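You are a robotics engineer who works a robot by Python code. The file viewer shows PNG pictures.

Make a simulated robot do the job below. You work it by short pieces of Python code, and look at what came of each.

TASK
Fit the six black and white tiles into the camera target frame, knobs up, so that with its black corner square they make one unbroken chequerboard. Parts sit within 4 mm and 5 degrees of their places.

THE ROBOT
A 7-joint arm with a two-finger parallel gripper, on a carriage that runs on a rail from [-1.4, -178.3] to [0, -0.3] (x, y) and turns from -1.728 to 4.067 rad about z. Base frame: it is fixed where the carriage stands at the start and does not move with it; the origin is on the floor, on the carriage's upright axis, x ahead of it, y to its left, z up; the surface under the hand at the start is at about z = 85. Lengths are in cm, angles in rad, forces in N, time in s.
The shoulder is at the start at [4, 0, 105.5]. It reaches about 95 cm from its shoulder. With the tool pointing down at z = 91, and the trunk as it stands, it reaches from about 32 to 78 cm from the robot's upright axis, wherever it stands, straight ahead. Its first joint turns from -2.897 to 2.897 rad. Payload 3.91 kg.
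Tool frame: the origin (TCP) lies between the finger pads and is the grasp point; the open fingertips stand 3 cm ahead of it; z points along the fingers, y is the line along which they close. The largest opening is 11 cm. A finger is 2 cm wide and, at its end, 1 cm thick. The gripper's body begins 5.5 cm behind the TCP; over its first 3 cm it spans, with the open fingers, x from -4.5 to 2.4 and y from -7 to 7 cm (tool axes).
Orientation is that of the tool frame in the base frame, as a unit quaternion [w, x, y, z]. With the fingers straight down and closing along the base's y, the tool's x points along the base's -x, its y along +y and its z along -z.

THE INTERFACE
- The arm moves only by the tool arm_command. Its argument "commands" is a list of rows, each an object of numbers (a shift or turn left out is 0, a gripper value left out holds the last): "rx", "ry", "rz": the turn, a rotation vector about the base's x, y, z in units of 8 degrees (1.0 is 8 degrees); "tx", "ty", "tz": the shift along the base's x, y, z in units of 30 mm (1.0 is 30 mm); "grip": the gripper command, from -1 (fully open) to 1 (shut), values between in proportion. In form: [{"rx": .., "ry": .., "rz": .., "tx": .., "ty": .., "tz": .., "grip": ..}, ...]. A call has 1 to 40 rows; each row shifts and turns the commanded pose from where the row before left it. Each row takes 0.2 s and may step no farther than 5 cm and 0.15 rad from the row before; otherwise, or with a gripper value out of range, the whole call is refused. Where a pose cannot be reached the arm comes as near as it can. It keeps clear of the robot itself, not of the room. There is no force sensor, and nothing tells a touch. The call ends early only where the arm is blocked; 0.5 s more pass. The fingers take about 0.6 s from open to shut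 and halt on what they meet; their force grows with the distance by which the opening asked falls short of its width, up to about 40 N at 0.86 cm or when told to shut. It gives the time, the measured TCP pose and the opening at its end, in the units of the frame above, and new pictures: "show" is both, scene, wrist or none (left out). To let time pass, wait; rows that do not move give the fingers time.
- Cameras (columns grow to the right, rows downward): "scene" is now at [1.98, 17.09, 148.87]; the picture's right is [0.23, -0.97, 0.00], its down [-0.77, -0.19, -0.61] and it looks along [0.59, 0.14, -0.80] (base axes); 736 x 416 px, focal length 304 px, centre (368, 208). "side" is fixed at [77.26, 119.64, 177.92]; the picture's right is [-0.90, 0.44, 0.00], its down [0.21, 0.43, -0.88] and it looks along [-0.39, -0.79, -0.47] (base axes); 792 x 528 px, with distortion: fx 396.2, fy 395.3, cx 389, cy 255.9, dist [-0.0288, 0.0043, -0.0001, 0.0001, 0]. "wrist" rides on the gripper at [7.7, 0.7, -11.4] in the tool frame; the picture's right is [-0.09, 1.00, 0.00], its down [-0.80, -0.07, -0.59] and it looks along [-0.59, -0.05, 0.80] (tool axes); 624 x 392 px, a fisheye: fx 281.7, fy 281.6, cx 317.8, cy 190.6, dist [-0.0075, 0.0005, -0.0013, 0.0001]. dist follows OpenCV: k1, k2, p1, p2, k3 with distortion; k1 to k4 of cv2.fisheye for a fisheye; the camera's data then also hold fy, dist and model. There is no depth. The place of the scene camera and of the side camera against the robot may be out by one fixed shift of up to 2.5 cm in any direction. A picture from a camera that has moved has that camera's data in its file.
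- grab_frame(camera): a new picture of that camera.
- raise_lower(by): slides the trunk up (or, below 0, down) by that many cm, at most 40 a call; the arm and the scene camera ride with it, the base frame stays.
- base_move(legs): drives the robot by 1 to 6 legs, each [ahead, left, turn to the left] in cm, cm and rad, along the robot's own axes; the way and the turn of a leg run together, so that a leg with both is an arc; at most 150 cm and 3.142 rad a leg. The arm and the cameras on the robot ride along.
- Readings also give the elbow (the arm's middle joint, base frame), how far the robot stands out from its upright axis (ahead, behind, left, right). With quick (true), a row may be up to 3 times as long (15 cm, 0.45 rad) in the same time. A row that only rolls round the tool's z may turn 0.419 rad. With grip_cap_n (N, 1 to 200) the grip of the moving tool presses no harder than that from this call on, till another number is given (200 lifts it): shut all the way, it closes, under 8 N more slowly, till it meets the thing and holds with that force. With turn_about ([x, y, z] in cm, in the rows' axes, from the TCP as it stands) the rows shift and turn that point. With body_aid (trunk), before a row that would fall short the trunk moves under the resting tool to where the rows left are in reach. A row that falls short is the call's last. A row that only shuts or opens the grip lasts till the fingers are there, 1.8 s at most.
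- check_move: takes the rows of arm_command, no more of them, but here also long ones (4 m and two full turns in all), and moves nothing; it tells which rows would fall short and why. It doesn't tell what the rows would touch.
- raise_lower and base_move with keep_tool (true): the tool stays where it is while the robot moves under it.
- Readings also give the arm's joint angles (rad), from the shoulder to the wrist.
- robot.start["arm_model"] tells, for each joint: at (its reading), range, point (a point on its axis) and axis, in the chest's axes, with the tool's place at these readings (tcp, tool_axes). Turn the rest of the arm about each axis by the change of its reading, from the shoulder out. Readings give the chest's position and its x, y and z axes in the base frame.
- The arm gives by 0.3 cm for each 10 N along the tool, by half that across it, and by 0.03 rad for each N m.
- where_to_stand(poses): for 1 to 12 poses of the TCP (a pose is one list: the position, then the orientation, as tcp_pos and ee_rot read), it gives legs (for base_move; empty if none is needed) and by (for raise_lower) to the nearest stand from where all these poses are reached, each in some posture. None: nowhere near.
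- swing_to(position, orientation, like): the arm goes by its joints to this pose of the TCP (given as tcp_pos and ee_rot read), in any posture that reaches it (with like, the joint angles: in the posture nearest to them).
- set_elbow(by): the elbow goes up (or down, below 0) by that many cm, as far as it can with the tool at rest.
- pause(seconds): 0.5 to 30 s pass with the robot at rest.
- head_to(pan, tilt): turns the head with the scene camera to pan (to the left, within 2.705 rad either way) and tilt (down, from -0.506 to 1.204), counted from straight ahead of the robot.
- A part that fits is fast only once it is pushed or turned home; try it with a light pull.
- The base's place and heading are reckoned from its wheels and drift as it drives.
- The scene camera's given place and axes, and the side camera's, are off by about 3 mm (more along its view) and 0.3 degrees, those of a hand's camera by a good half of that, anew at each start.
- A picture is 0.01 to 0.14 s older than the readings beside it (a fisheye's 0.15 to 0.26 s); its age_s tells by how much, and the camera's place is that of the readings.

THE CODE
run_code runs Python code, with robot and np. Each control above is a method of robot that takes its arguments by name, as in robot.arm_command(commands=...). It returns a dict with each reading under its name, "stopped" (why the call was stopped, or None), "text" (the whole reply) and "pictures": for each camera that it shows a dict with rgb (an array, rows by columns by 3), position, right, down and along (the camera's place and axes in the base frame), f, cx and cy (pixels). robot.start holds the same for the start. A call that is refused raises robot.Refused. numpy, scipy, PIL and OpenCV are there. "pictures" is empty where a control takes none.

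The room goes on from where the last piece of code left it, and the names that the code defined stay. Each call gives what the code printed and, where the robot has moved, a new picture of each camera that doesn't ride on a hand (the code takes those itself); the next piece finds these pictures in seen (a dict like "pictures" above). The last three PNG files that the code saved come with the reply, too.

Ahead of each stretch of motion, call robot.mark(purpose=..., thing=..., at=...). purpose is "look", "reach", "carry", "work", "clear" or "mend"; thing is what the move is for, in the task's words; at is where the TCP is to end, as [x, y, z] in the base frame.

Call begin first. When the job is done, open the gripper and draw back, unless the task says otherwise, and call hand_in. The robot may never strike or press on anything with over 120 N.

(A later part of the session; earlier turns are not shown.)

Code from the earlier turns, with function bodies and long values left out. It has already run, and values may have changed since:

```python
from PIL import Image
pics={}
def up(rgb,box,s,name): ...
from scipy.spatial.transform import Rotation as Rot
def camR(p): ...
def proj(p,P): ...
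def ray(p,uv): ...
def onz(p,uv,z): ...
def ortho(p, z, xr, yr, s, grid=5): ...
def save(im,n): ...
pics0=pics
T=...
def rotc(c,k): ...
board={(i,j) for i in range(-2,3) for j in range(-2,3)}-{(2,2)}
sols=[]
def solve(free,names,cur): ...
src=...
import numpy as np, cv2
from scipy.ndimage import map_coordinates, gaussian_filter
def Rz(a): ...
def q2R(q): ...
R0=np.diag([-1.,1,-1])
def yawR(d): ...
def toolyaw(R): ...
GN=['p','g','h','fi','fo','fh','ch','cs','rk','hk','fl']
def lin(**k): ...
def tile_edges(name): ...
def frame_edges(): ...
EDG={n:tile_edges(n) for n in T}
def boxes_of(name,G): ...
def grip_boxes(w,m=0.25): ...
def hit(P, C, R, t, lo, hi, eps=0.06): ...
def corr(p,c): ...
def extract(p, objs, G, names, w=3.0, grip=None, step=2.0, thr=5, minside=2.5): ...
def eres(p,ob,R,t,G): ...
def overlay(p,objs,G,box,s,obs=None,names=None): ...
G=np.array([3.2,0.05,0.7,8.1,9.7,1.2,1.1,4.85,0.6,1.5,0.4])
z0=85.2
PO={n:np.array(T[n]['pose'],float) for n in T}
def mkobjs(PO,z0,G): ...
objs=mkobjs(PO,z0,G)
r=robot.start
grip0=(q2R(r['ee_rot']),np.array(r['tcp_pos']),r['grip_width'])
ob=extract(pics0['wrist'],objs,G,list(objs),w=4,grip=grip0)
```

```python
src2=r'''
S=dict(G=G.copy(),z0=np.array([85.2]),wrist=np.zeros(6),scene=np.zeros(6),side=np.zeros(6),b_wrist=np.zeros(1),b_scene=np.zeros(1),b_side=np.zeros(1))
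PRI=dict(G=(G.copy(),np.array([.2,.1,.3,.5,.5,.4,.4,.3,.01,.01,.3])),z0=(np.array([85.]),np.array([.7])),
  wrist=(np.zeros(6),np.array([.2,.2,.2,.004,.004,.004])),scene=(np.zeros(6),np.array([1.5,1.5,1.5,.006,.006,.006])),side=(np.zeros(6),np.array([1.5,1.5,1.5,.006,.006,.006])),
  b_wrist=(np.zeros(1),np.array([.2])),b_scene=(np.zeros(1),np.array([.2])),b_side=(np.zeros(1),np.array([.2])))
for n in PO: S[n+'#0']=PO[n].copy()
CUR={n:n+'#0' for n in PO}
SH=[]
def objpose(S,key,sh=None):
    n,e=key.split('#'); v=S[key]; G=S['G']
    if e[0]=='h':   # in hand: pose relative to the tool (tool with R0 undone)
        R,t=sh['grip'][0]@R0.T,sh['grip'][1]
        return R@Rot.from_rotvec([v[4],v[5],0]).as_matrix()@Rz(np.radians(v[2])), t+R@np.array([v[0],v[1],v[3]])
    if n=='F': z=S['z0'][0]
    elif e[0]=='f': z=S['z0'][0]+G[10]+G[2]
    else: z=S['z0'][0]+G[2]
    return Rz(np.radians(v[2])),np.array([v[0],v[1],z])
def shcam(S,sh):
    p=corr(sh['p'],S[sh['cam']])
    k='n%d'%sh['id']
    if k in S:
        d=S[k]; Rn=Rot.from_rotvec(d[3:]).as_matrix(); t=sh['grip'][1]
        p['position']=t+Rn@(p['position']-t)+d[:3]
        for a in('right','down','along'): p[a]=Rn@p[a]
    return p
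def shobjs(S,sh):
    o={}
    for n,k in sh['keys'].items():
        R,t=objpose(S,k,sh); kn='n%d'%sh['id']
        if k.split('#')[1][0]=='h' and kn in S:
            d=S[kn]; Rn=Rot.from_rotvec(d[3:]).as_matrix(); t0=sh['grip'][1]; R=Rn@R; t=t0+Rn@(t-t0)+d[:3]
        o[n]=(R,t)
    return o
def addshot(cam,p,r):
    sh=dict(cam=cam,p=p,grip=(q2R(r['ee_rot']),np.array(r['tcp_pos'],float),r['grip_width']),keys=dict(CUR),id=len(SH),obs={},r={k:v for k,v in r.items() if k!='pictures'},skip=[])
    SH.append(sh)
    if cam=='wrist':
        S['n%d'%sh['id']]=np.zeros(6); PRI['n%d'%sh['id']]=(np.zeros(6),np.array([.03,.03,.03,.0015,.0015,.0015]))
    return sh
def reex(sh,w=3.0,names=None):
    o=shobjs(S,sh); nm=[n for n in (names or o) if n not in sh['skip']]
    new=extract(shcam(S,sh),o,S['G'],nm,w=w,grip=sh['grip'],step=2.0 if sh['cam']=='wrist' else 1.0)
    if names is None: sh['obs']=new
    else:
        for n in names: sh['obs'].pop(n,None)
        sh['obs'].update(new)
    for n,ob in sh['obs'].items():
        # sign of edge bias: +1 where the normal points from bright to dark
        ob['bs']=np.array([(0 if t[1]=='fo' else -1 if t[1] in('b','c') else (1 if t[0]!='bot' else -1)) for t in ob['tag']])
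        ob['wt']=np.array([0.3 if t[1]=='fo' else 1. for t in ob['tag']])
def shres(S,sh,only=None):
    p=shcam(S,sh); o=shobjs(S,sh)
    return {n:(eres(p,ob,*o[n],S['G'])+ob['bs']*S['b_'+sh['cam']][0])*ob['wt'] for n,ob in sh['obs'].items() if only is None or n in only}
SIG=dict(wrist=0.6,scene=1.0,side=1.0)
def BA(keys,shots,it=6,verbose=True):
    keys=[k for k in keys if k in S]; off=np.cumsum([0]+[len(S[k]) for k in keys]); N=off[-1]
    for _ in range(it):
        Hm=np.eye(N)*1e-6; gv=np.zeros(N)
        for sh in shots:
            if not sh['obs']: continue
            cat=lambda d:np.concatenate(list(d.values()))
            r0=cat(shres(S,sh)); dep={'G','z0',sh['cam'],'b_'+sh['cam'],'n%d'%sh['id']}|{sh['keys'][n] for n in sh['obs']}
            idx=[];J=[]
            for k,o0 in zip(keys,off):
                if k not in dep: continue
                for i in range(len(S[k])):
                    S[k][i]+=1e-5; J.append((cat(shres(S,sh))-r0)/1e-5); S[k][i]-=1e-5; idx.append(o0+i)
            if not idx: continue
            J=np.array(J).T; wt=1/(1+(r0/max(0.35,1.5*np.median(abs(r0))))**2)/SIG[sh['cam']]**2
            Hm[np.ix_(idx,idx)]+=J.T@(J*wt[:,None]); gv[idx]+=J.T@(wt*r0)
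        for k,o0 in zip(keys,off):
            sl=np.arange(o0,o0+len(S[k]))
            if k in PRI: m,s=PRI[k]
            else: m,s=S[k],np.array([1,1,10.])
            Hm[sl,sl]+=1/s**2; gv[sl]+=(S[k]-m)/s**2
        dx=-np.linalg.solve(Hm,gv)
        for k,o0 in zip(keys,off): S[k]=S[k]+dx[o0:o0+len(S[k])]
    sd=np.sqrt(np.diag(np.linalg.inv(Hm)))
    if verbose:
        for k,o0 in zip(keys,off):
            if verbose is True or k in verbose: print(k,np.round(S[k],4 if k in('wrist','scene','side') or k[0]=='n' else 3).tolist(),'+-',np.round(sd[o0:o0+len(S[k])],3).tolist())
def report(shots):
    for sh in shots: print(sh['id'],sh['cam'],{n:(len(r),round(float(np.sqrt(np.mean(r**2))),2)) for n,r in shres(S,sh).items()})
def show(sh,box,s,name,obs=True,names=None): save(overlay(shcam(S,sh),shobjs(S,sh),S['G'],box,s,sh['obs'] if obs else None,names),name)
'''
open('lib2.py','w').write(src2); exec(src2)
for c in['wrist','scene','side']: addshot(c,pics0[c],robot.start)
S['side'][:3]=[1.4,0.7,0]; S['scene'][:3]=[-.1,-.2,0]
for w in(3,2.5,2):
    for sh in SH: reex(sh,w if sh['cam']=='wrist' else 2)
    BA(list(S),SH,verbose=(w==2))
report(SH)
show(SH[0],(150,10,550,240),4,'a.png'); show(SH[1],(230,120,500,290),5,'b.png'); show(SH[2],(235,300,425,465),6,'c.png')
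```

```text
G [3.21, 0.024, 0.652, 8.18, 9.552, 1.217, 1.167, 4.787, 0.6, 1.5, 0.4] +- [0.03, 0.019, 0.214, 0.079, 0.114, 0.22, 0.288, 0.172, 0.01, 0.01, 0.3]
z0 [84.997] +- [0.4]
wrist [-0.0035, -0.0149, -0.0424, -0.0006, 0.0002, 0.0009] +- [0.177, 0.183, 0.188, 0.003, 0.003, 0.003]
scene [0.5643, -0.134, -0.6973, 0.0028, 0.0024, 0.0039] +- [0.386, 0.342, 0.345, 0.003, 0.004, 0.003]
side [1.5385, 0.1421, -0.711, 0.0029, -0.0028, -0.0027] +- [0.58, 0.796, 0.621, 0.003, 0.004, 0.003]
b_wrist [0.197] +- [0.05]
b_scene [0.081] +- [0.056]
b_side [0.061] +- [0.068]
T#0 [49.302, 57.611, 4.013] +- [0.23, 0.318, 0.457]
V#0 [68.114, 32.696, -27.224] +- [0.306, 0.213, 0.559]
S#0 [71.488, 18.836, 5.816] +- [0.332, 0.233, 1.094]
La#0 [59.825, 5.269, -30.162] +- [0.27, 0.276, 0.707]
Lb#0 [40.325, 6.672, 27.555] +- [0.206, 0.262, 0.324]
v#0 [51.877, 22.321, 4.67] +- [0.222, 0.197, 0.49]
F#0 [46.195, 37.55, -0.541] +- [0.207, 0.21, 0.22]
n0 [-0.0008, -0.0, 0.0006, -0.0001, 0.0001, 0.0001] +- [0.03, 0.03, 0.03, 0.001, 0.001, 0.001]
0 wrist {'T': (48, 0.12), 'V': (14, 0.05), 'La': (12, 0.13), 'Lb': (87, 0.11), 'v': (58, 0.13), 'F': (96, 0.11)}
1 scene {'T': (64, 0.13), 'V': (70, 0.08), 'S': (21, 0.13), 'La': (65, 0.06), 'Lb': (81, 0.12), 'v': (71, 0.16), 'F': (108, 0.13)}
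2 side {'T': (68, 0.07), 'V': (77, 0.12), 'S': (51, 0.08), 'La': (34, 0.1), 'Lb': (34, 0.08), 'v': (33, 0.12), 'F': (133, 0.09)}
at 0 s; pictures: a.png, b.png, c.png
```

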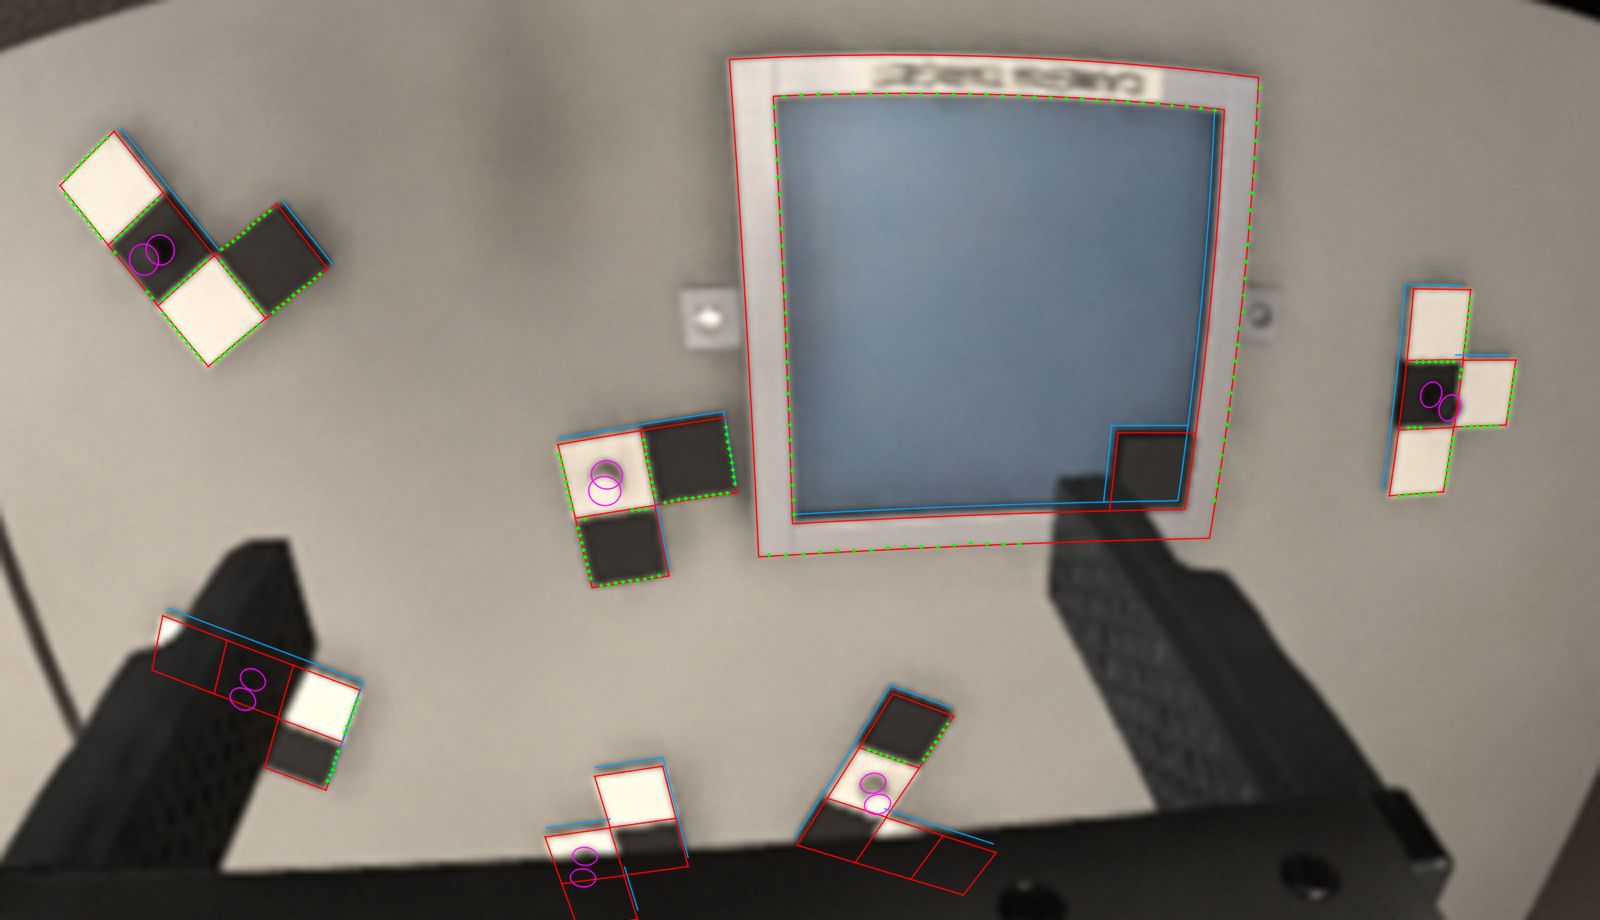

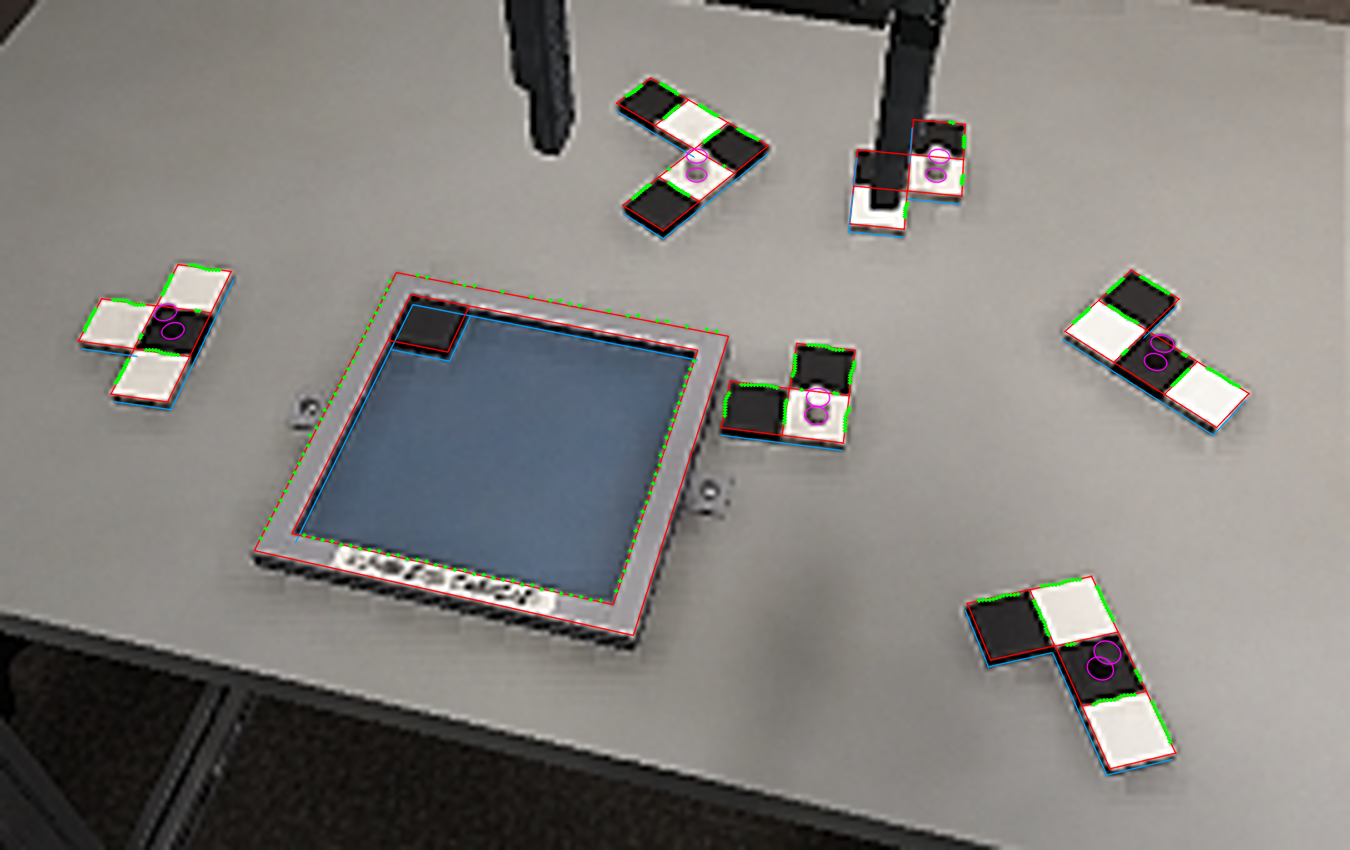

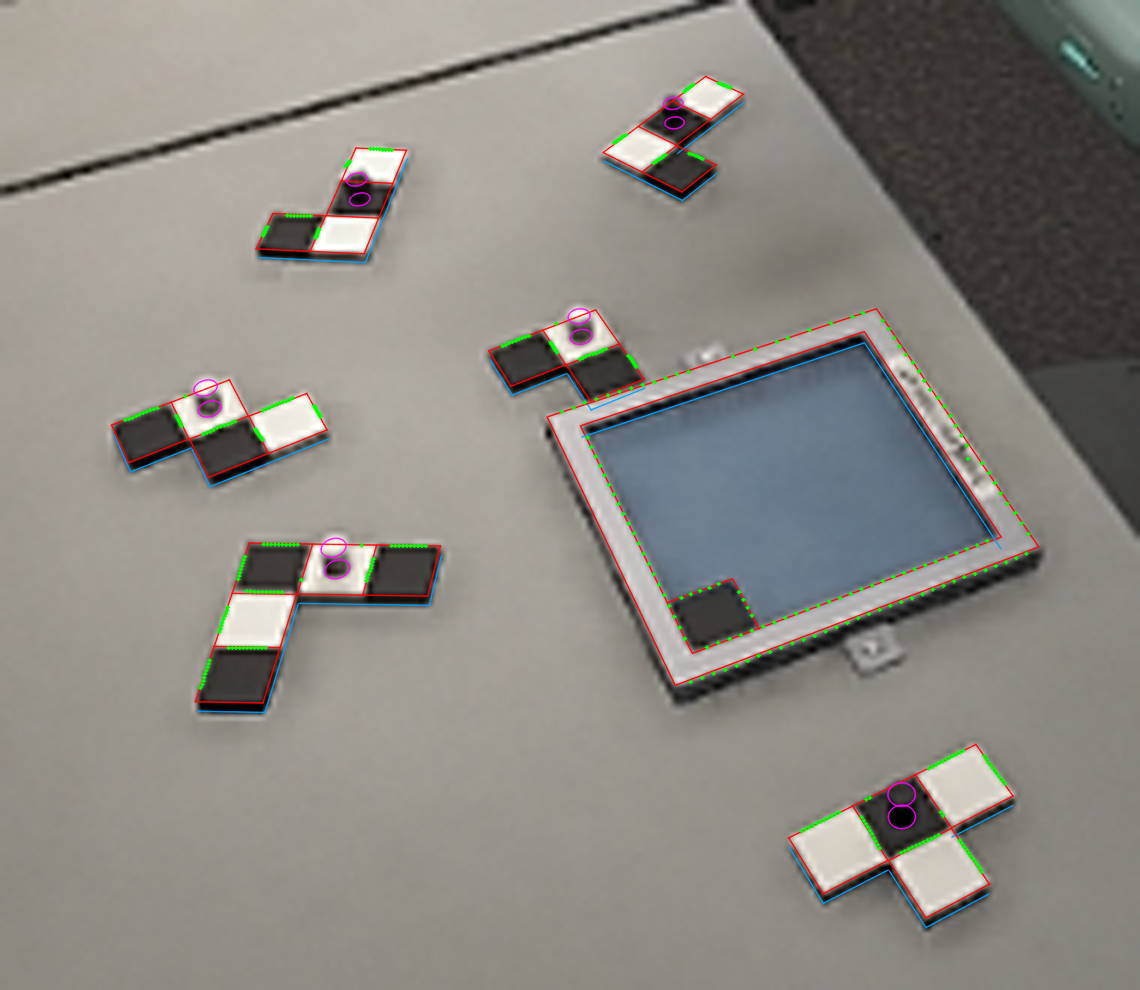

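```python
src3=r'''
CMD=dict(pos=np.array(robot.start['tcp_pos'],float),R=q2R(robot.start['ee_rot']),w=11.0)
def gval(w): return float(np.clip(1-2*w/11,-1,1))
def sm(u): u=np.clip(u,0,1); return u*u*(3-2*u)
def trap(u,a=0.25):
    u=np.clip(u,0,1); v=1/(1-a)
    return np.where(u<a,v*u*u/(2*a),np.where(u>1-a,1-v*(1-u)**2/(2*a),v*(u-a/2)))
def mkrows(P,Rs,Ws):
    rows=[]; p,R=CMD['pos'],CMD['R']
    for q,Q,w in zip(P,Rs,Ws):
        d=(q-p)/3; rv=np.degrees(Rot.from_matrix(Q@R.T).as_rotvec())/8
        rows.append(dict(tx=float(d[0]),ty=float(d[1]),tz=float(d[2]),rx=float(rv[0]),ry=float(rv[1]),rz=float(rv[2]),grip=gval(w))); p,R=q,Q
    return rows
LAST={}
def run(P,Rs,Ws,dry=False,**kw):
    rows=mkrows(P,Rs,Ws)
    if dry:
        print(len(rows),'rows'); print(robot.check_move(commands=rows)['text']); return
    r=robot.arm_command(commands=rows,**kw)
    CMD.update(pos=np.array(P[-1],float),R=Rs[-1],w=Ws[-1]); LAST['r']=r
    e=np.degrees(Rot.from_matrix(q2R(r['ee_rot'])@CMD['R'].T).as_rotvec())
    print('t',r['clock'],'tcp',r['tcp_pos'],'err',np.round(np.array(r['tcp_pos'])-CMD['pos'],2),'roterr',np.round(e,2),'w',r['grip_width'],'stopped',r['stopped'],'q',r['joint angles'])
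    if r['stopped']: print(r['text']); raise RuntimeError('stopped')
    return r
def line(pos,R=None,w=None,n=4,**kw):
    R=CMD['R'] if R is None else R; w=CMD['w'] if w is None else w
    rv=Rot.from_matrix(R@CMD['R'].T).as_rotvec(); u=sm(np.arange(1,n+1)/n)
    return run([CMD['pos']+(np.array(pos)-CMD['pos'])*a for a in u],[Rot.from_rotvec(rv*a).as_matrix()@CMD['R'] for a in u],[w]*n,**kw)
def arc(pos,dyaw,zc,w=None,lead=2,nup=4,tail=1,ndn=4,Rend=None,vmax=3.6,**kw):
    # rise to zc, travel and turn, come down to pos: one flowing path
    p0=CMD['pos']; pos=np.array(pos,float); w=CMD['w'] if w is None else w
    nh=int(np.ceil(max(np.linalg.norm((pos-p0)[:2])/vmax/0.75,abs(dyaw)/8.2/0.8,4)))
    n=lead+nh+tail; k=np.arange(1,n+1); h=trap((k-lead)/nh); y=trap((k-lead)/nh,0.2)
    z=p0[2]+(zc-p0[2])*sm(k/nup)+(pos[2]-zc)*sm((k-(n-ndn))/ndn)
    P=[np.array([*(p0+(pos-p0)*a)[:2],b]) for a,b in zip(h,z)]
    rv=np.zeros(3) if Rend is None else Rot.from_matrix(Rend@(Rz(np.radians(dyaw))@CMD['R']).T).as_rotvec()
    Rs=[Rot.from_rotvec(rv*a).as_matrix()@Rz(np.radians(dyaw*a))@CMD['R'] for a in y]
    return run(P,Rs,[CMD['w']+(w-CMD['w'])*a for a in h],**kw)
def snap(cam='wrist'):
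    r=robot.grab_frame(camera=cam); p=r['pictures'][cam]
    return addshot(cam,p,r if 'tcp_pos' in r else LAST['r'])
'''
open('lib3.py','w').write(src3); exec(src3)
tg=np.array([*S['Lb#0'][:2],93.0])
n=11; k=np.arange(1,n+1); p0=CMD['pos'].copy()
h=sm(k/(n-1)); v=sm(k/n)
P=[np.array([*(p0+(tg-p0)*a)[:2],p0[2]+(tg[2]-p0[2])*b]) for a,b in zip(h,v)]
robot.mark(purpose='reach',thing='L tile nearest the robot (its knob)',at=[tg[0],tg[1],88.9])
r=run(P,[yawR(0)]*n,list(11+(3.4-11)*h))
print(r['text'])
sh=snap(); print(sh['r'])
reex(sh,6); show(sh,(0,0,624,392),2,'a.png')
```

```text
t 2.9 tcp [40.36, 6.41, 92.93] err [ 0.03 -0.26 -0.07] roterr [0.11 0.23 0.23] w 3.38 stopped None q [-0.417, 0.274, -0.264, 2.279, 0.129, 0.604, 0.054]
clock: 2.9
tcp_pos: [40.36, 6.41, 92.93]
ee_rot: [-0.002, -0.002, 1.0, 0.001]
grip_width: 3.38
joint angles: [-0.417, 0.274, -0.264, 2.279, 0.129, 0.604, 0.054]
elbow: [16.72, 4.6, 141.15]
joints allow a turn about the tool's z of: [3.84, -4.189]
trunk travel left (down, up): [-50.0, 9.0]
robot x, y, heading: [-0.1, 0.16, 0.001]
stands out: [45.3, 20.9, 26.0, 199.4]
chest position: [-0.1, 0.14, 105.41]
chest axes: [[1.0, 0.0, 0.0], [0.0, 1.0, 0.0], [0.0, 0.0, 1.0]]
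head pan, tilt: [0.236, 0.92]
{'stopped': None, 'text': "clock: 2.9\ntcp_pos: [40.36, 6.41, 92.93]\nee_rot: [-0.002, -0.002, 1.0, 0.001]\ngrip_width: 3.38\njoint angles: [-0.417, 0.274, -0.264, 2.279, 0.129, 0.604, 0.054]\nelbow: [16.72, 4.6, 141.15]\njoints allow a turn about the tool's z of: [3.84, -4.189]\ntrunk travel left (down, up): [-50.0, 9.0]\nrobot x, y, heading: [-0.1, 0.16, 0.001]\nstands out: [45.3, 20.9, 26.0, 199.4]\nchest position: [-0.1, 0.14, 105.41]\nchest axes: [[1.0, 0.0, 0.0], [0.0, 1.0, 0.0], [0.0, 0.0, 1.0]]\nhead pan, tilt: [0.236, 0.92]", 'clock': 2.9, 'tcp_pos': [40.36, 6.41, 92.93], 'ee_rot': [-0.002, -0.002, 1.0, 0.001], 'grip_width': 3.38, 'joint angles': [-0.417, 0.274, -0.264, 2.279, 0.129, 0.604, 0.054], 'elbow': [16.72, 4.6, 141.15], "joints allow a turn about the tool's z of": [3.84, -4.189], 'trunk travel left (down, up)': [-50.0, 9.0], 'robot x, y, heading': [-0.1, 0.16, 0.001], 'stands out': [45.3, 20.9, 26.0, 199.4], 'chest position': [-0.1, 0.14, 105.41], 'chest axes': [[1.0, 0.0, 0.0], [0.0, 1.0, 0.0], [0.0, 0.0, 1.0]], 'head pan, tilt': [0.236, 0.92]}
at 3 s; pictures: scene, side, a.png
```

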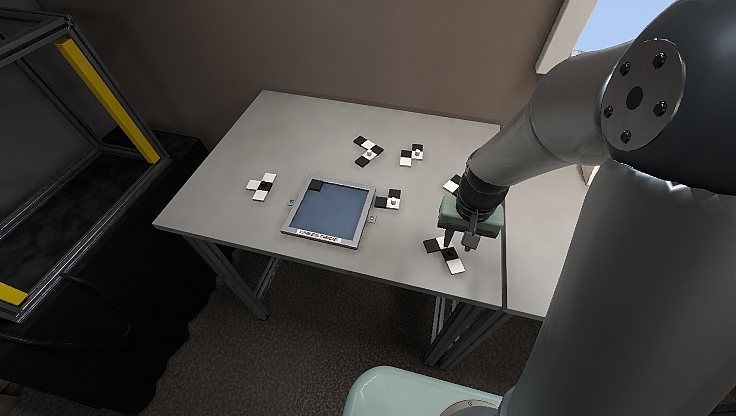

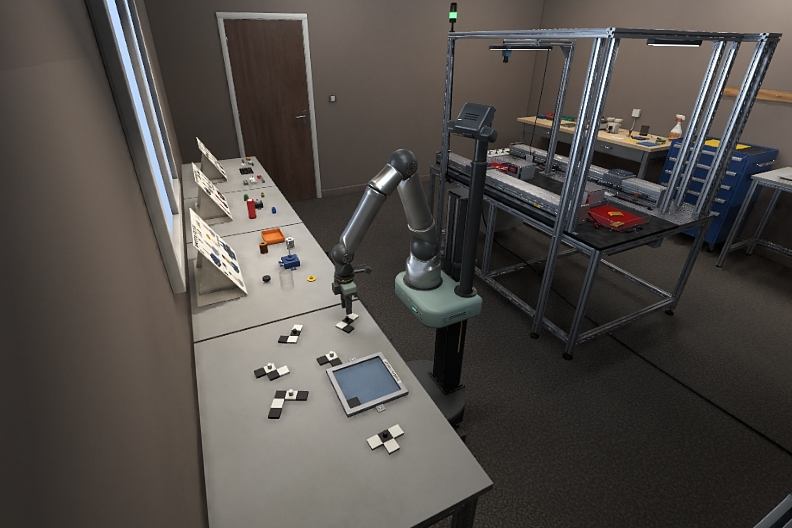

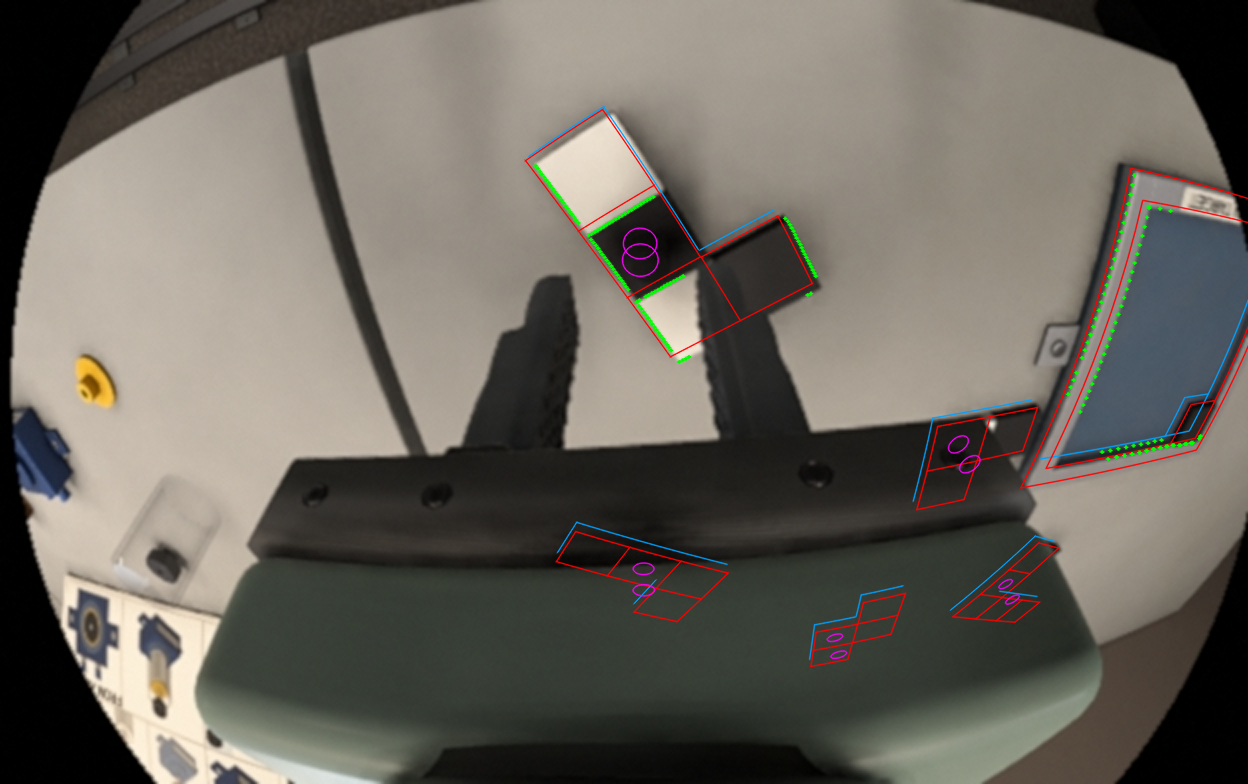

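```python
r=robot.grab_frame(camera='wrist'); p2=r['pictures']['wrist']; print(r['clock'],r['tcp_pos'],r['ee_rot'],p2['position'],sh['p']['position'],p2['age_s'])
print(np.abs(p2['rgb'].astype(float)-sh['p']['rgb']).mean())
sh['p']=p2
for s in SH:
    if s['cam']=='wrist':
        Rt,t,_=s['grip']; print('cam in tool',Rt.T@(s['p']['position']-t), np.round(camR(s['p'])@Rt,4).tolist())
        PRI['n%d'%s['id']]=(np.zeros(6),np.array([.05,.05,.05,.002,.002,.002]))
for w in(6,3,2):
    reex(sh,w); BA(list(S),SH,verbose=(w==2))
report(SH)
show(sh,(220,40,620,260),4,'a.png')
im=cv2.resize(sh['p']['rgb'][80:180,270:390],None,fx=9,fy=9,interpolation=cv2.INTER_CUBIC); save((255*(im/255.)**0.45).astype(np.uint8),'b.png')
```

```text
Traceback (most recent call last):
  File "code7", line 2, in <module>
    r=robot.grab_frame(camera='wrist'); p2=r['pictures']['wrist']; print(r['clock'],r['tcp_pos'],r['ee_rot'],p2['position'],sh['p']['position'],p2['age_s'])
                                                                         ~^^^^^^^^^
KeyError: 'clock'
at 3 s; pictures: none, as the robot has not moved
```

```python
print(r['text'],p2['position'],sh['p']['position'],p2['age_s'])
print(np.abs(p2['rgb'].astype(float)-sh['p']['rgb']).mean())
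sh['p']=p2
for s in SH:
    if s['cam']=='wrist':
        Rt,t,_=s['grip']; print('cam in tool',Rt.T@(s['p']['position']-t), np.round(camR(s['p'])@Rt,4).tolist())
        PRI['n%d'%s['id']]=(np.zeros(6),np.array([.05,.05,.05,.002,.002,.002]))
for w in(6,3,2):
    reex(sh,w); BA(list(S),SH,verbose=(w==2))
report(SH)
show(sh,(220,40,620,260),4,'a.png')
im=cv2.resize(sh['p']['rgb'][80:180,270:390],None,fx=9,fy=9,interpolation=cv2.INTER_CUBIC); save((255*(im/255.)**0.45).astype(np.uint8),'b.png')
```

```text
taken [ 32.7    7.22 104.53] [ 32.7    7.22 104.53] 0.242
0.8223129796790511
cam in tool [  7.76098448   0.48447902 -11.57      ] [[-0.0872, 0.9962, 0.0012], [-0.8006, -0.0693, -0.5952], [-0.5928, -0.0529, 0.8036]]
cam in tool [  7.70298741   0.86389357 -11.56760013] [[-0.0905, 0.9959, 0.0017], [-0.8008, -0.0718, -0.5947], [-0.5921, -0.0552, 0.8039]]
G [3.159, 0.024, 0.72, 8.016, 9.545, 1.197, 1.259, 4.815, 0.6, 1.5, 0.446] +- [0.015, 0.014, 0.062, 0.035, 0.048, 0.069, 0.213, 0.099, 0.01, 0.01, 0.082]
z0 [85.445] +- [0.216]
wrist [0.0147, -0.0292, -0.0272, 0.0004, -0.0002, 0.0016] +- [0.176, 0.181, 0.185, 0.002, 0.002, 0.002]
scene [1.0085, 0.0017, -1.0521, 0.0021, 0.0031, 0.0048] +- [0.26, 0.326, 0.294, 0.003, 0.004, 0.002]
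side [1.0327, -0.9922, -1.3114, 0.0032, -0.0029, -0.0019] +- [0.516, 0.404, 0.514, 0.003, 0.003, 0.003]
b_wrist [0.215] +- [0.04]
b_scene [0.083] +- [0.056]
b_side [0.039] +- [0.066]
T#0 [49.133, 57.285, 4.105] +- [0.218, 0.223, 0.44]
V#0 [67.734, 32.718, -27.186] +- [0.222, 0.201, 0.556]
S#0 [71.055, 19.04, 5.93] +- [0.234, 0.209, 1.106]
La#0 [59.57, 5.646, -30.048] +- [0.209, 0.199, 0.701]
Lb#0 [40.324, 7.012, 27.634] +- [0.183, 0.183, 0.192]
v#0 [51.715, 22.458, 4.686] +- [0.192, 0.183, 0.483]
F#0 [46.039, 37.426, -0.444] +- [0.195, 0.19, 0.19]
n0 [0.013, 0.0283, -0.0115, 0.0007, -0.0001, 0.0003] +- [0.045, 0.046, 0.046, 0.002, 0.002, 0.002]
n3 [-0.0153, -0.0272, 0.0118, -0.0009, -0.0, 0.0] +- [0.045, 0.046, 0.046, 0.002, 0.002, 0.002]
0 wrist {'T': (48, 0.1), 'V': (14, 0.05), 'La': (12, 0.14), 'Lb': (87, 0.11), 'v': (58, 0.15), 'F': (96, 0.13)}
1 scene {'T': (64, 0.13), 'V': (70, 0.08), 'S': (21, 0.15), 'La': (65, 0.06), 'Lb': (81, 0.13), 'v': (71, 0.16), 'F': (108, 0.16)}
2 side {'T': (68, 0.08), 'V': (77, 0.13), 'S': (51, 0.09), 'La': (34, 0.09), 'Lb': (34, 0.08), 'v': (33, 0.14), 'F': (133, 0.14)}
3 wrist {'Lb': (129, 0.07), 'F': (81, 0.19)}
at 3 s; pictures: a.png, b.png
```

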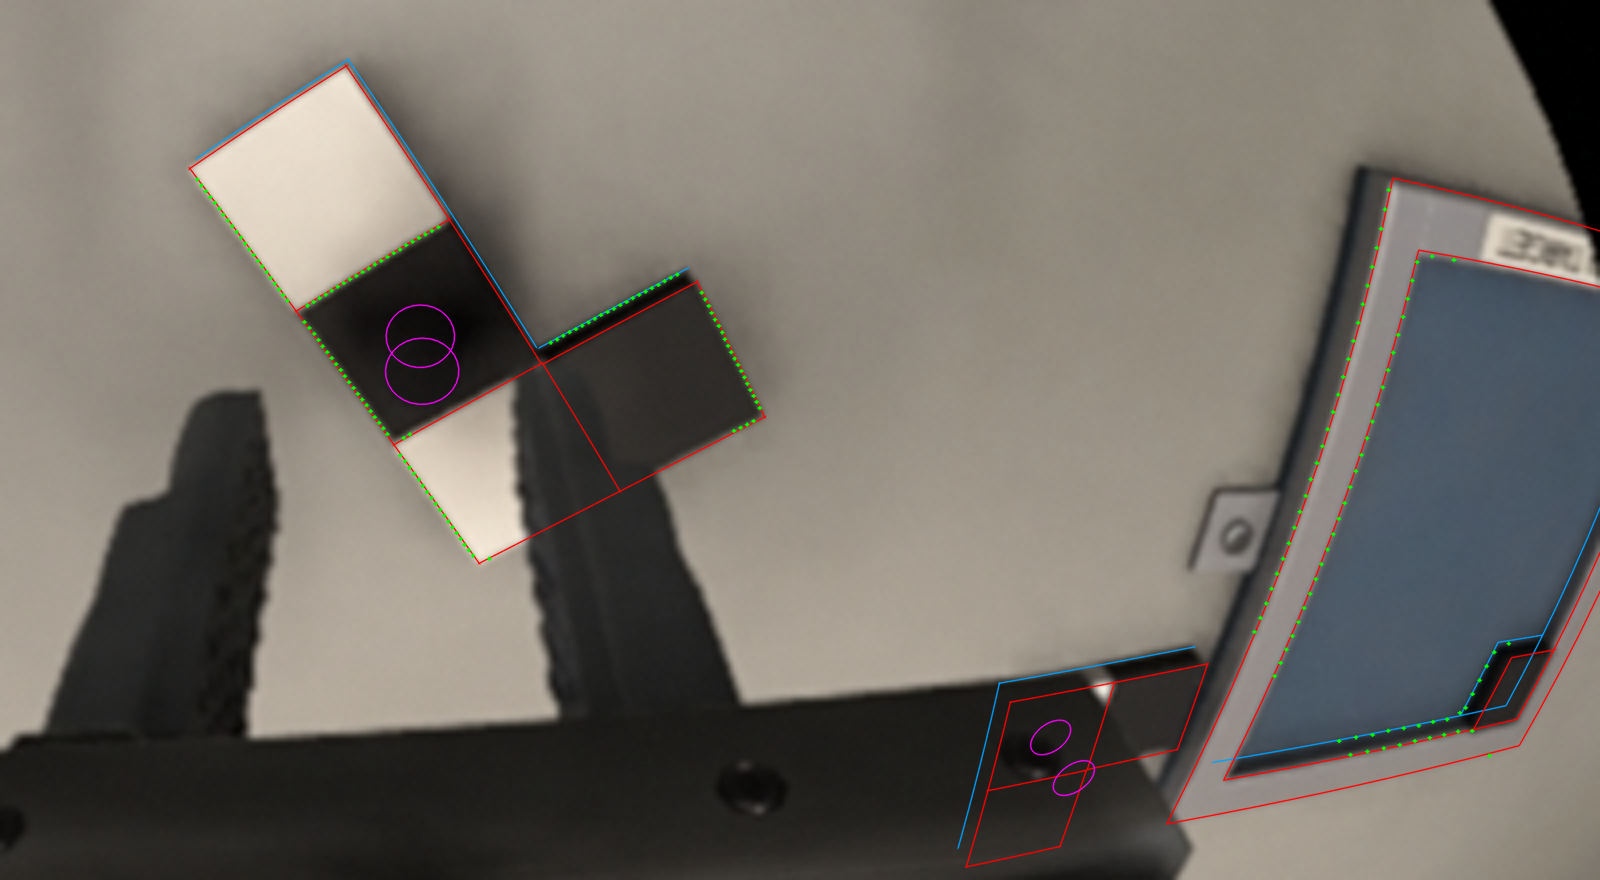

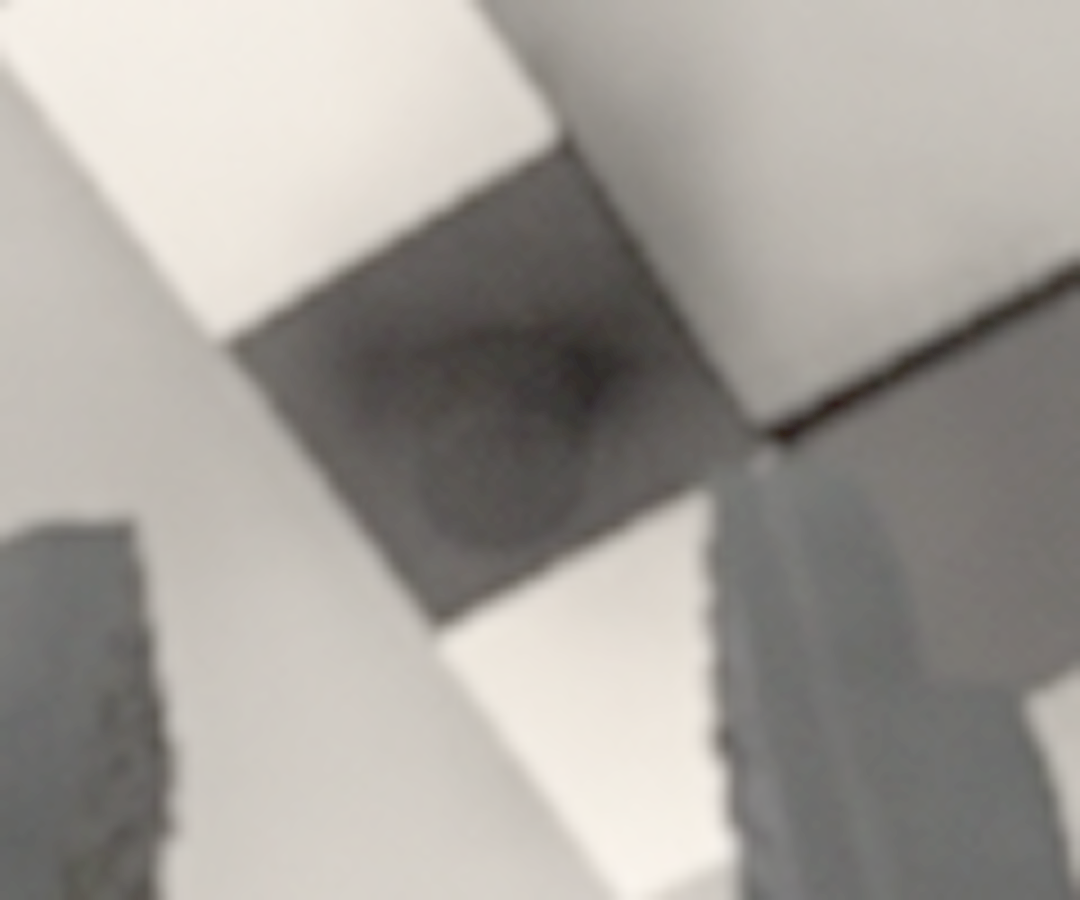

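```python
AM=robot.start['arm_model']
def FK(q,chest=(-0.09,0.14,105.41)):
    R=np.eye(3); t=np.zeros(3)
    for a,pt,d in zip(AM['axis'],AM['point'],np.array(q)-AM['at']):
        a=np.array(a)/np.linalg.norm(a); Ri=Rot.from_rotvec(a*d).as_matrix(); ti=np.array(pt)-Ri@pt
        t=R@ti+t; R=R@Ri
    return R@np.array(AM['tool_axes']).T, R@AM['tcp']+t+chest
def cmp(s):
    R,t=FK(s['r']['joint angles']); print(s['id'],'FK',t.round(2),np.degrees(Rot.from_matrix(R@s['grip'][0].T).as_rotvec()).round(2),'read',s['grip'][1],'cam in FK tool',(R.T@(s['p']['position']-t)).round(2),np.round(camR(s['p'])@R,4).tolist())
for s in SH:
    if s['cam']=='wrist': cmp(s)
def fingov(s,box,sc,name):
    p=shcam(S,s); Rt,t=FK(s['r']['joint angles']); 
    Rc=camR(s['p']); q=dict(p); 
    Rct=np.array([[-0.089,0.996,0.0015],[-0.8007,-0.0705,-0.595],[-0.5925,-0.054,0.8037]])
    q['position']=np.array([7.73,0.68,-11.55]); q['right'],q['down'],q['along']=Rct
    x0,y0,x1,y1=box; im=cv2.resize(p['rgb'][y0:y1,x0:x1],None,fx=sc,fy=sc,interpolation=cv2.INTER_CUBIC); im=(255*(im/255.)**0.6).astype(np.uint8)
    cv=lambda uv:(((uv-[x0,y0]+0.5)*sc-0.5)*16).round().astype(np.int32); w=s['grip'][2]
    for sg in(1,-1):
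        for pts in([[1,w/2,3],[1,w/2+1,3],[-1,w/2+1,3],[-1,w/2,3],[1,w/2,3]],[[1,w/2,z] for z in np.linspace(3,-5,9)],[[-1,w/2,z] for z in np.linspace(3,-5,9)]):
            cv2.polylines(im,[cv(proj(q,np.array(pts)*[1,sg,1]))],False,(255,0,0),1,cv2.LINE_AA,4)
    save(im,name)
fingov(SH[0],(140,110,500,240),4,'a.png'); fingov(SH[3],(220,110,420,240),7,'b.png')
```

```text
0 FK [ 42.36  26.07 113.82] [ 0.01 -0.01  0.09] read [ 42.46  25.98 113.8 ] cam in FK tool [  7.66   0.41 -11.56] [[-0.0888, 0.996, 0.0014], [-0.8007, -0.0705, -0.595], [-0.5925, -0.054, 0.8037]]
3 FK [40.26  6.72 92.94] [ 0.   -0.07 -0.12] read [40.36  6.41 92.93] cam in FK tool [  7.59   0.53 -11.57] [[-0.0883, 0.9961, 0.0019], [-0.8017, -0.0701, -0.5937], [-0.5912, -0.0539, 0.8047]]
at 3 s; pictures: a.png, b.png
```

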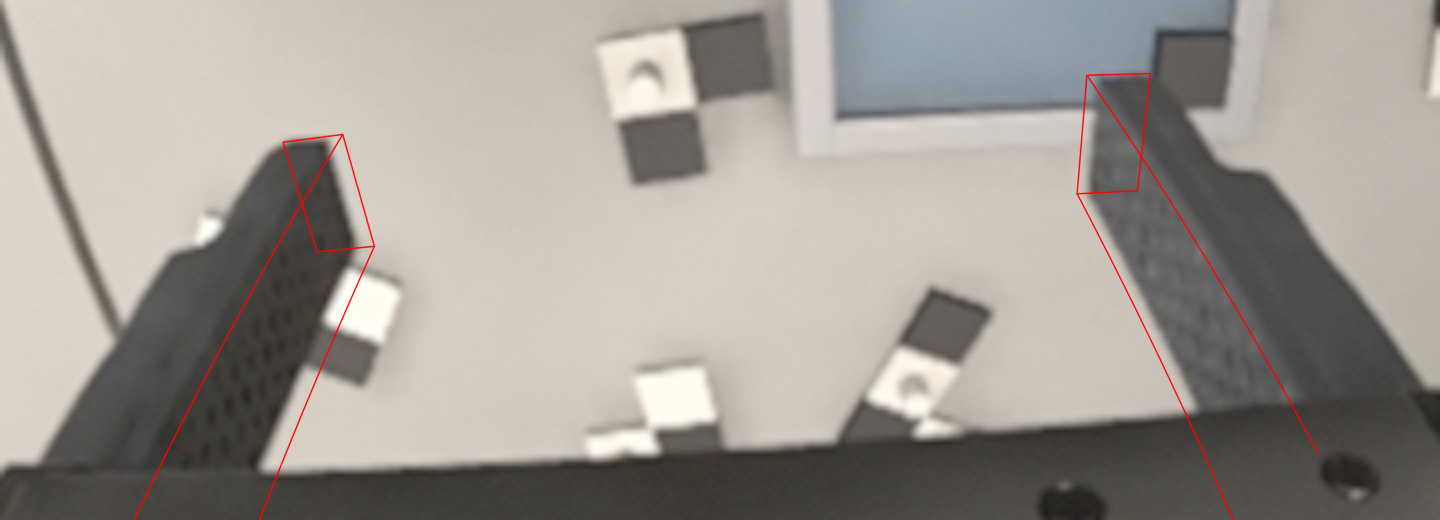

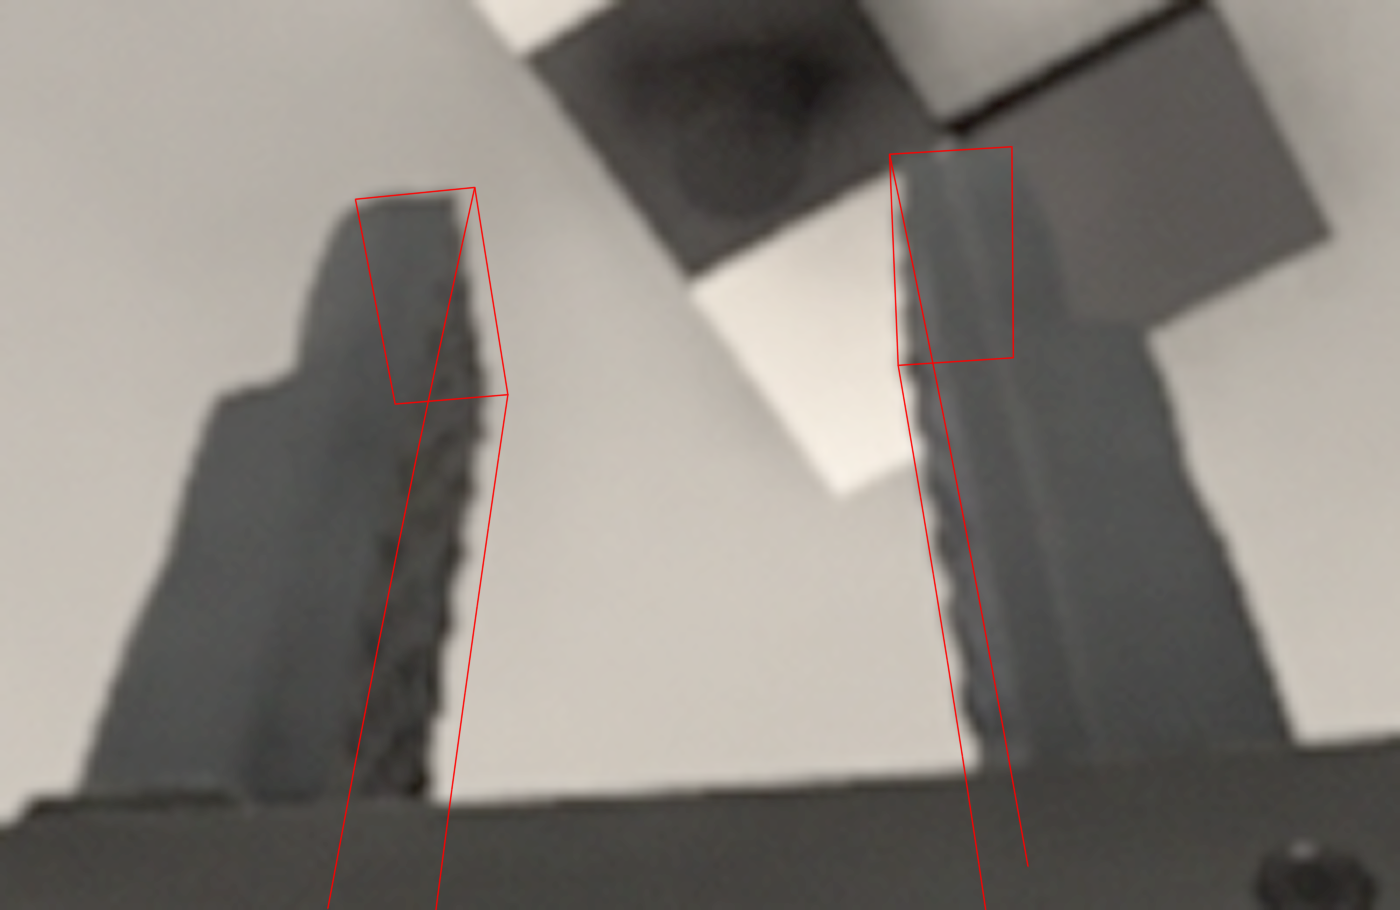

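```python
src4=r'''
Rct=np.array([[-0.0886,0.996,0.0015],[-0.8009,-0.0704,-0.5947],[-0.5922,-0.054,0.804]]); U,_,Vt=np.linalg.svd(Rct); Rct=U@Vt
C0=np.array([7.70,0.55,-11.56]); XC=Rct@(np.array([0,0,3.])-np.array([7.73,0.70,-11.55]))
def regrip(sh):
    R=camR(corr(sh['p'],np.zeros(6))).T@Rct; sh['grip']=(R,sh['p']['position']-R@C0,sh['grip'][2])
def tip(sh):
    p=shcam(S,sh); return p['position']+camR(p).T@XC
def snap(cam='wrist'):
    p=robot.grab_frame(camera=cam)['pictures'][cam]; sh=addshot(cam,p,LAST['r']); sh['cmd']=dict(CMD)
    if cam=='wrist':
        regrip(sh); PRI['n%d'%sh['id']]=(np.zeros(6),np.array([.05,.05,.05,.002,.002,.002]))
        print('shot',sh['id'],'cam-tool minus cmd',(sh['grip'][1]-CMD['pos']).round(2),np.degrees(Rot.from_matrix(sh['grip'][0]@CMD['R'].T).as_rotvec()).round(2),'FK minus cmd',(FK(sh['r']['joint angles'])[1]-CMD['pos']).round(2))
    return sh
def knobdelta(sh,n,gap=0.2):
    R,t=shobjs(S,sh)[n]; return t+[0,0,gap]-tip(sh)
'''
open('lib4.py','w').write(src4); exec(src4)
for s in SH:
    if s['cam']=='wrist': regrip(s)
S['G'][9]=1.35; PRI['G'][0][9]=1.35
d=knobdelta(SH[3],'Lb'); print(d, SH[3]['grip'][1]-CMD['pos'])
robot.mark(purpose='reach',thing='L tile nearest the robot (its knob)',at=(CMD['pos']+d).tolist())
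line(CMD['pos']+d,n=5)
sh=snap()
for w in(4,2): reex(sh,w); BA(list(S),SH,it=3,verbose=(['G','z0','wrist','Lb#0','F#0','n%d'%sh['id']] if w==2 else False))
report(SH[-2:]); print(knobdelta(sh,'Lb'))
show(sh,(200,40,480,240),5,'a.png')
```

```text
[-2.51197400e-04  4.61242193e-01 -3.60185395e+00] [ 0.02915634  0.03601481 -0.06191722]
t 4.2 tcp [40.21, 6.98, 89.5] err [-0.12 -0.15  0.1 ] roterr [0.11 0.23 0.11] w 3.38 stopped None q [-0.398, 0.358, -0.232, 2.297, 0.171, 0.504, 0.028]
shot 4 cam-tool minus cmd [-0.03  0.12  0.02] [0.22 0.27 0.23] FK minus cmd [-0.13  0.02  0.03]
G [3.158, 0.024, 0.725, 8.018, 9.581, 1.21, 1.256, 4.832, 0.6, 1.35, 0.463] +- [0.013, 0.012, 0.049, 0.031, 0.041, 0.06, 0.205, 0.089, 0.01, 0.01, 0.069]
z0 [85.376] +- [0.206]
wrist [0.0122, -0.0271, -0.0354, -0.0004, -0.0003, 0.0008] +- [0.176, 0.181, 0.185, 0.002, 0.002, 0.002]
Lb#0 [40.284, 7.071, 27.666] +- [0.18, 0.18, 0.176]
F#0 [46.005, 37.503, -0.467] +- [0.192, 0.187, 0.184]
n4 [0.0319, -0.0824, 0.0731, -0.0007, -0.0003, -0.0012] +- [0.036, 0.034, 0.039, 0.002, 0.002, 0.001]
3 wrist {'Lb': (129, 0.07), 'F': (81, 0.18)}
4 wrist {'Lb': (85, 0.11), 'F': (63, 0.08)}
[-0.01517162  0.0188306  -0.2127378 ]
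at 4 s; pictures: scene, side, a.png
```

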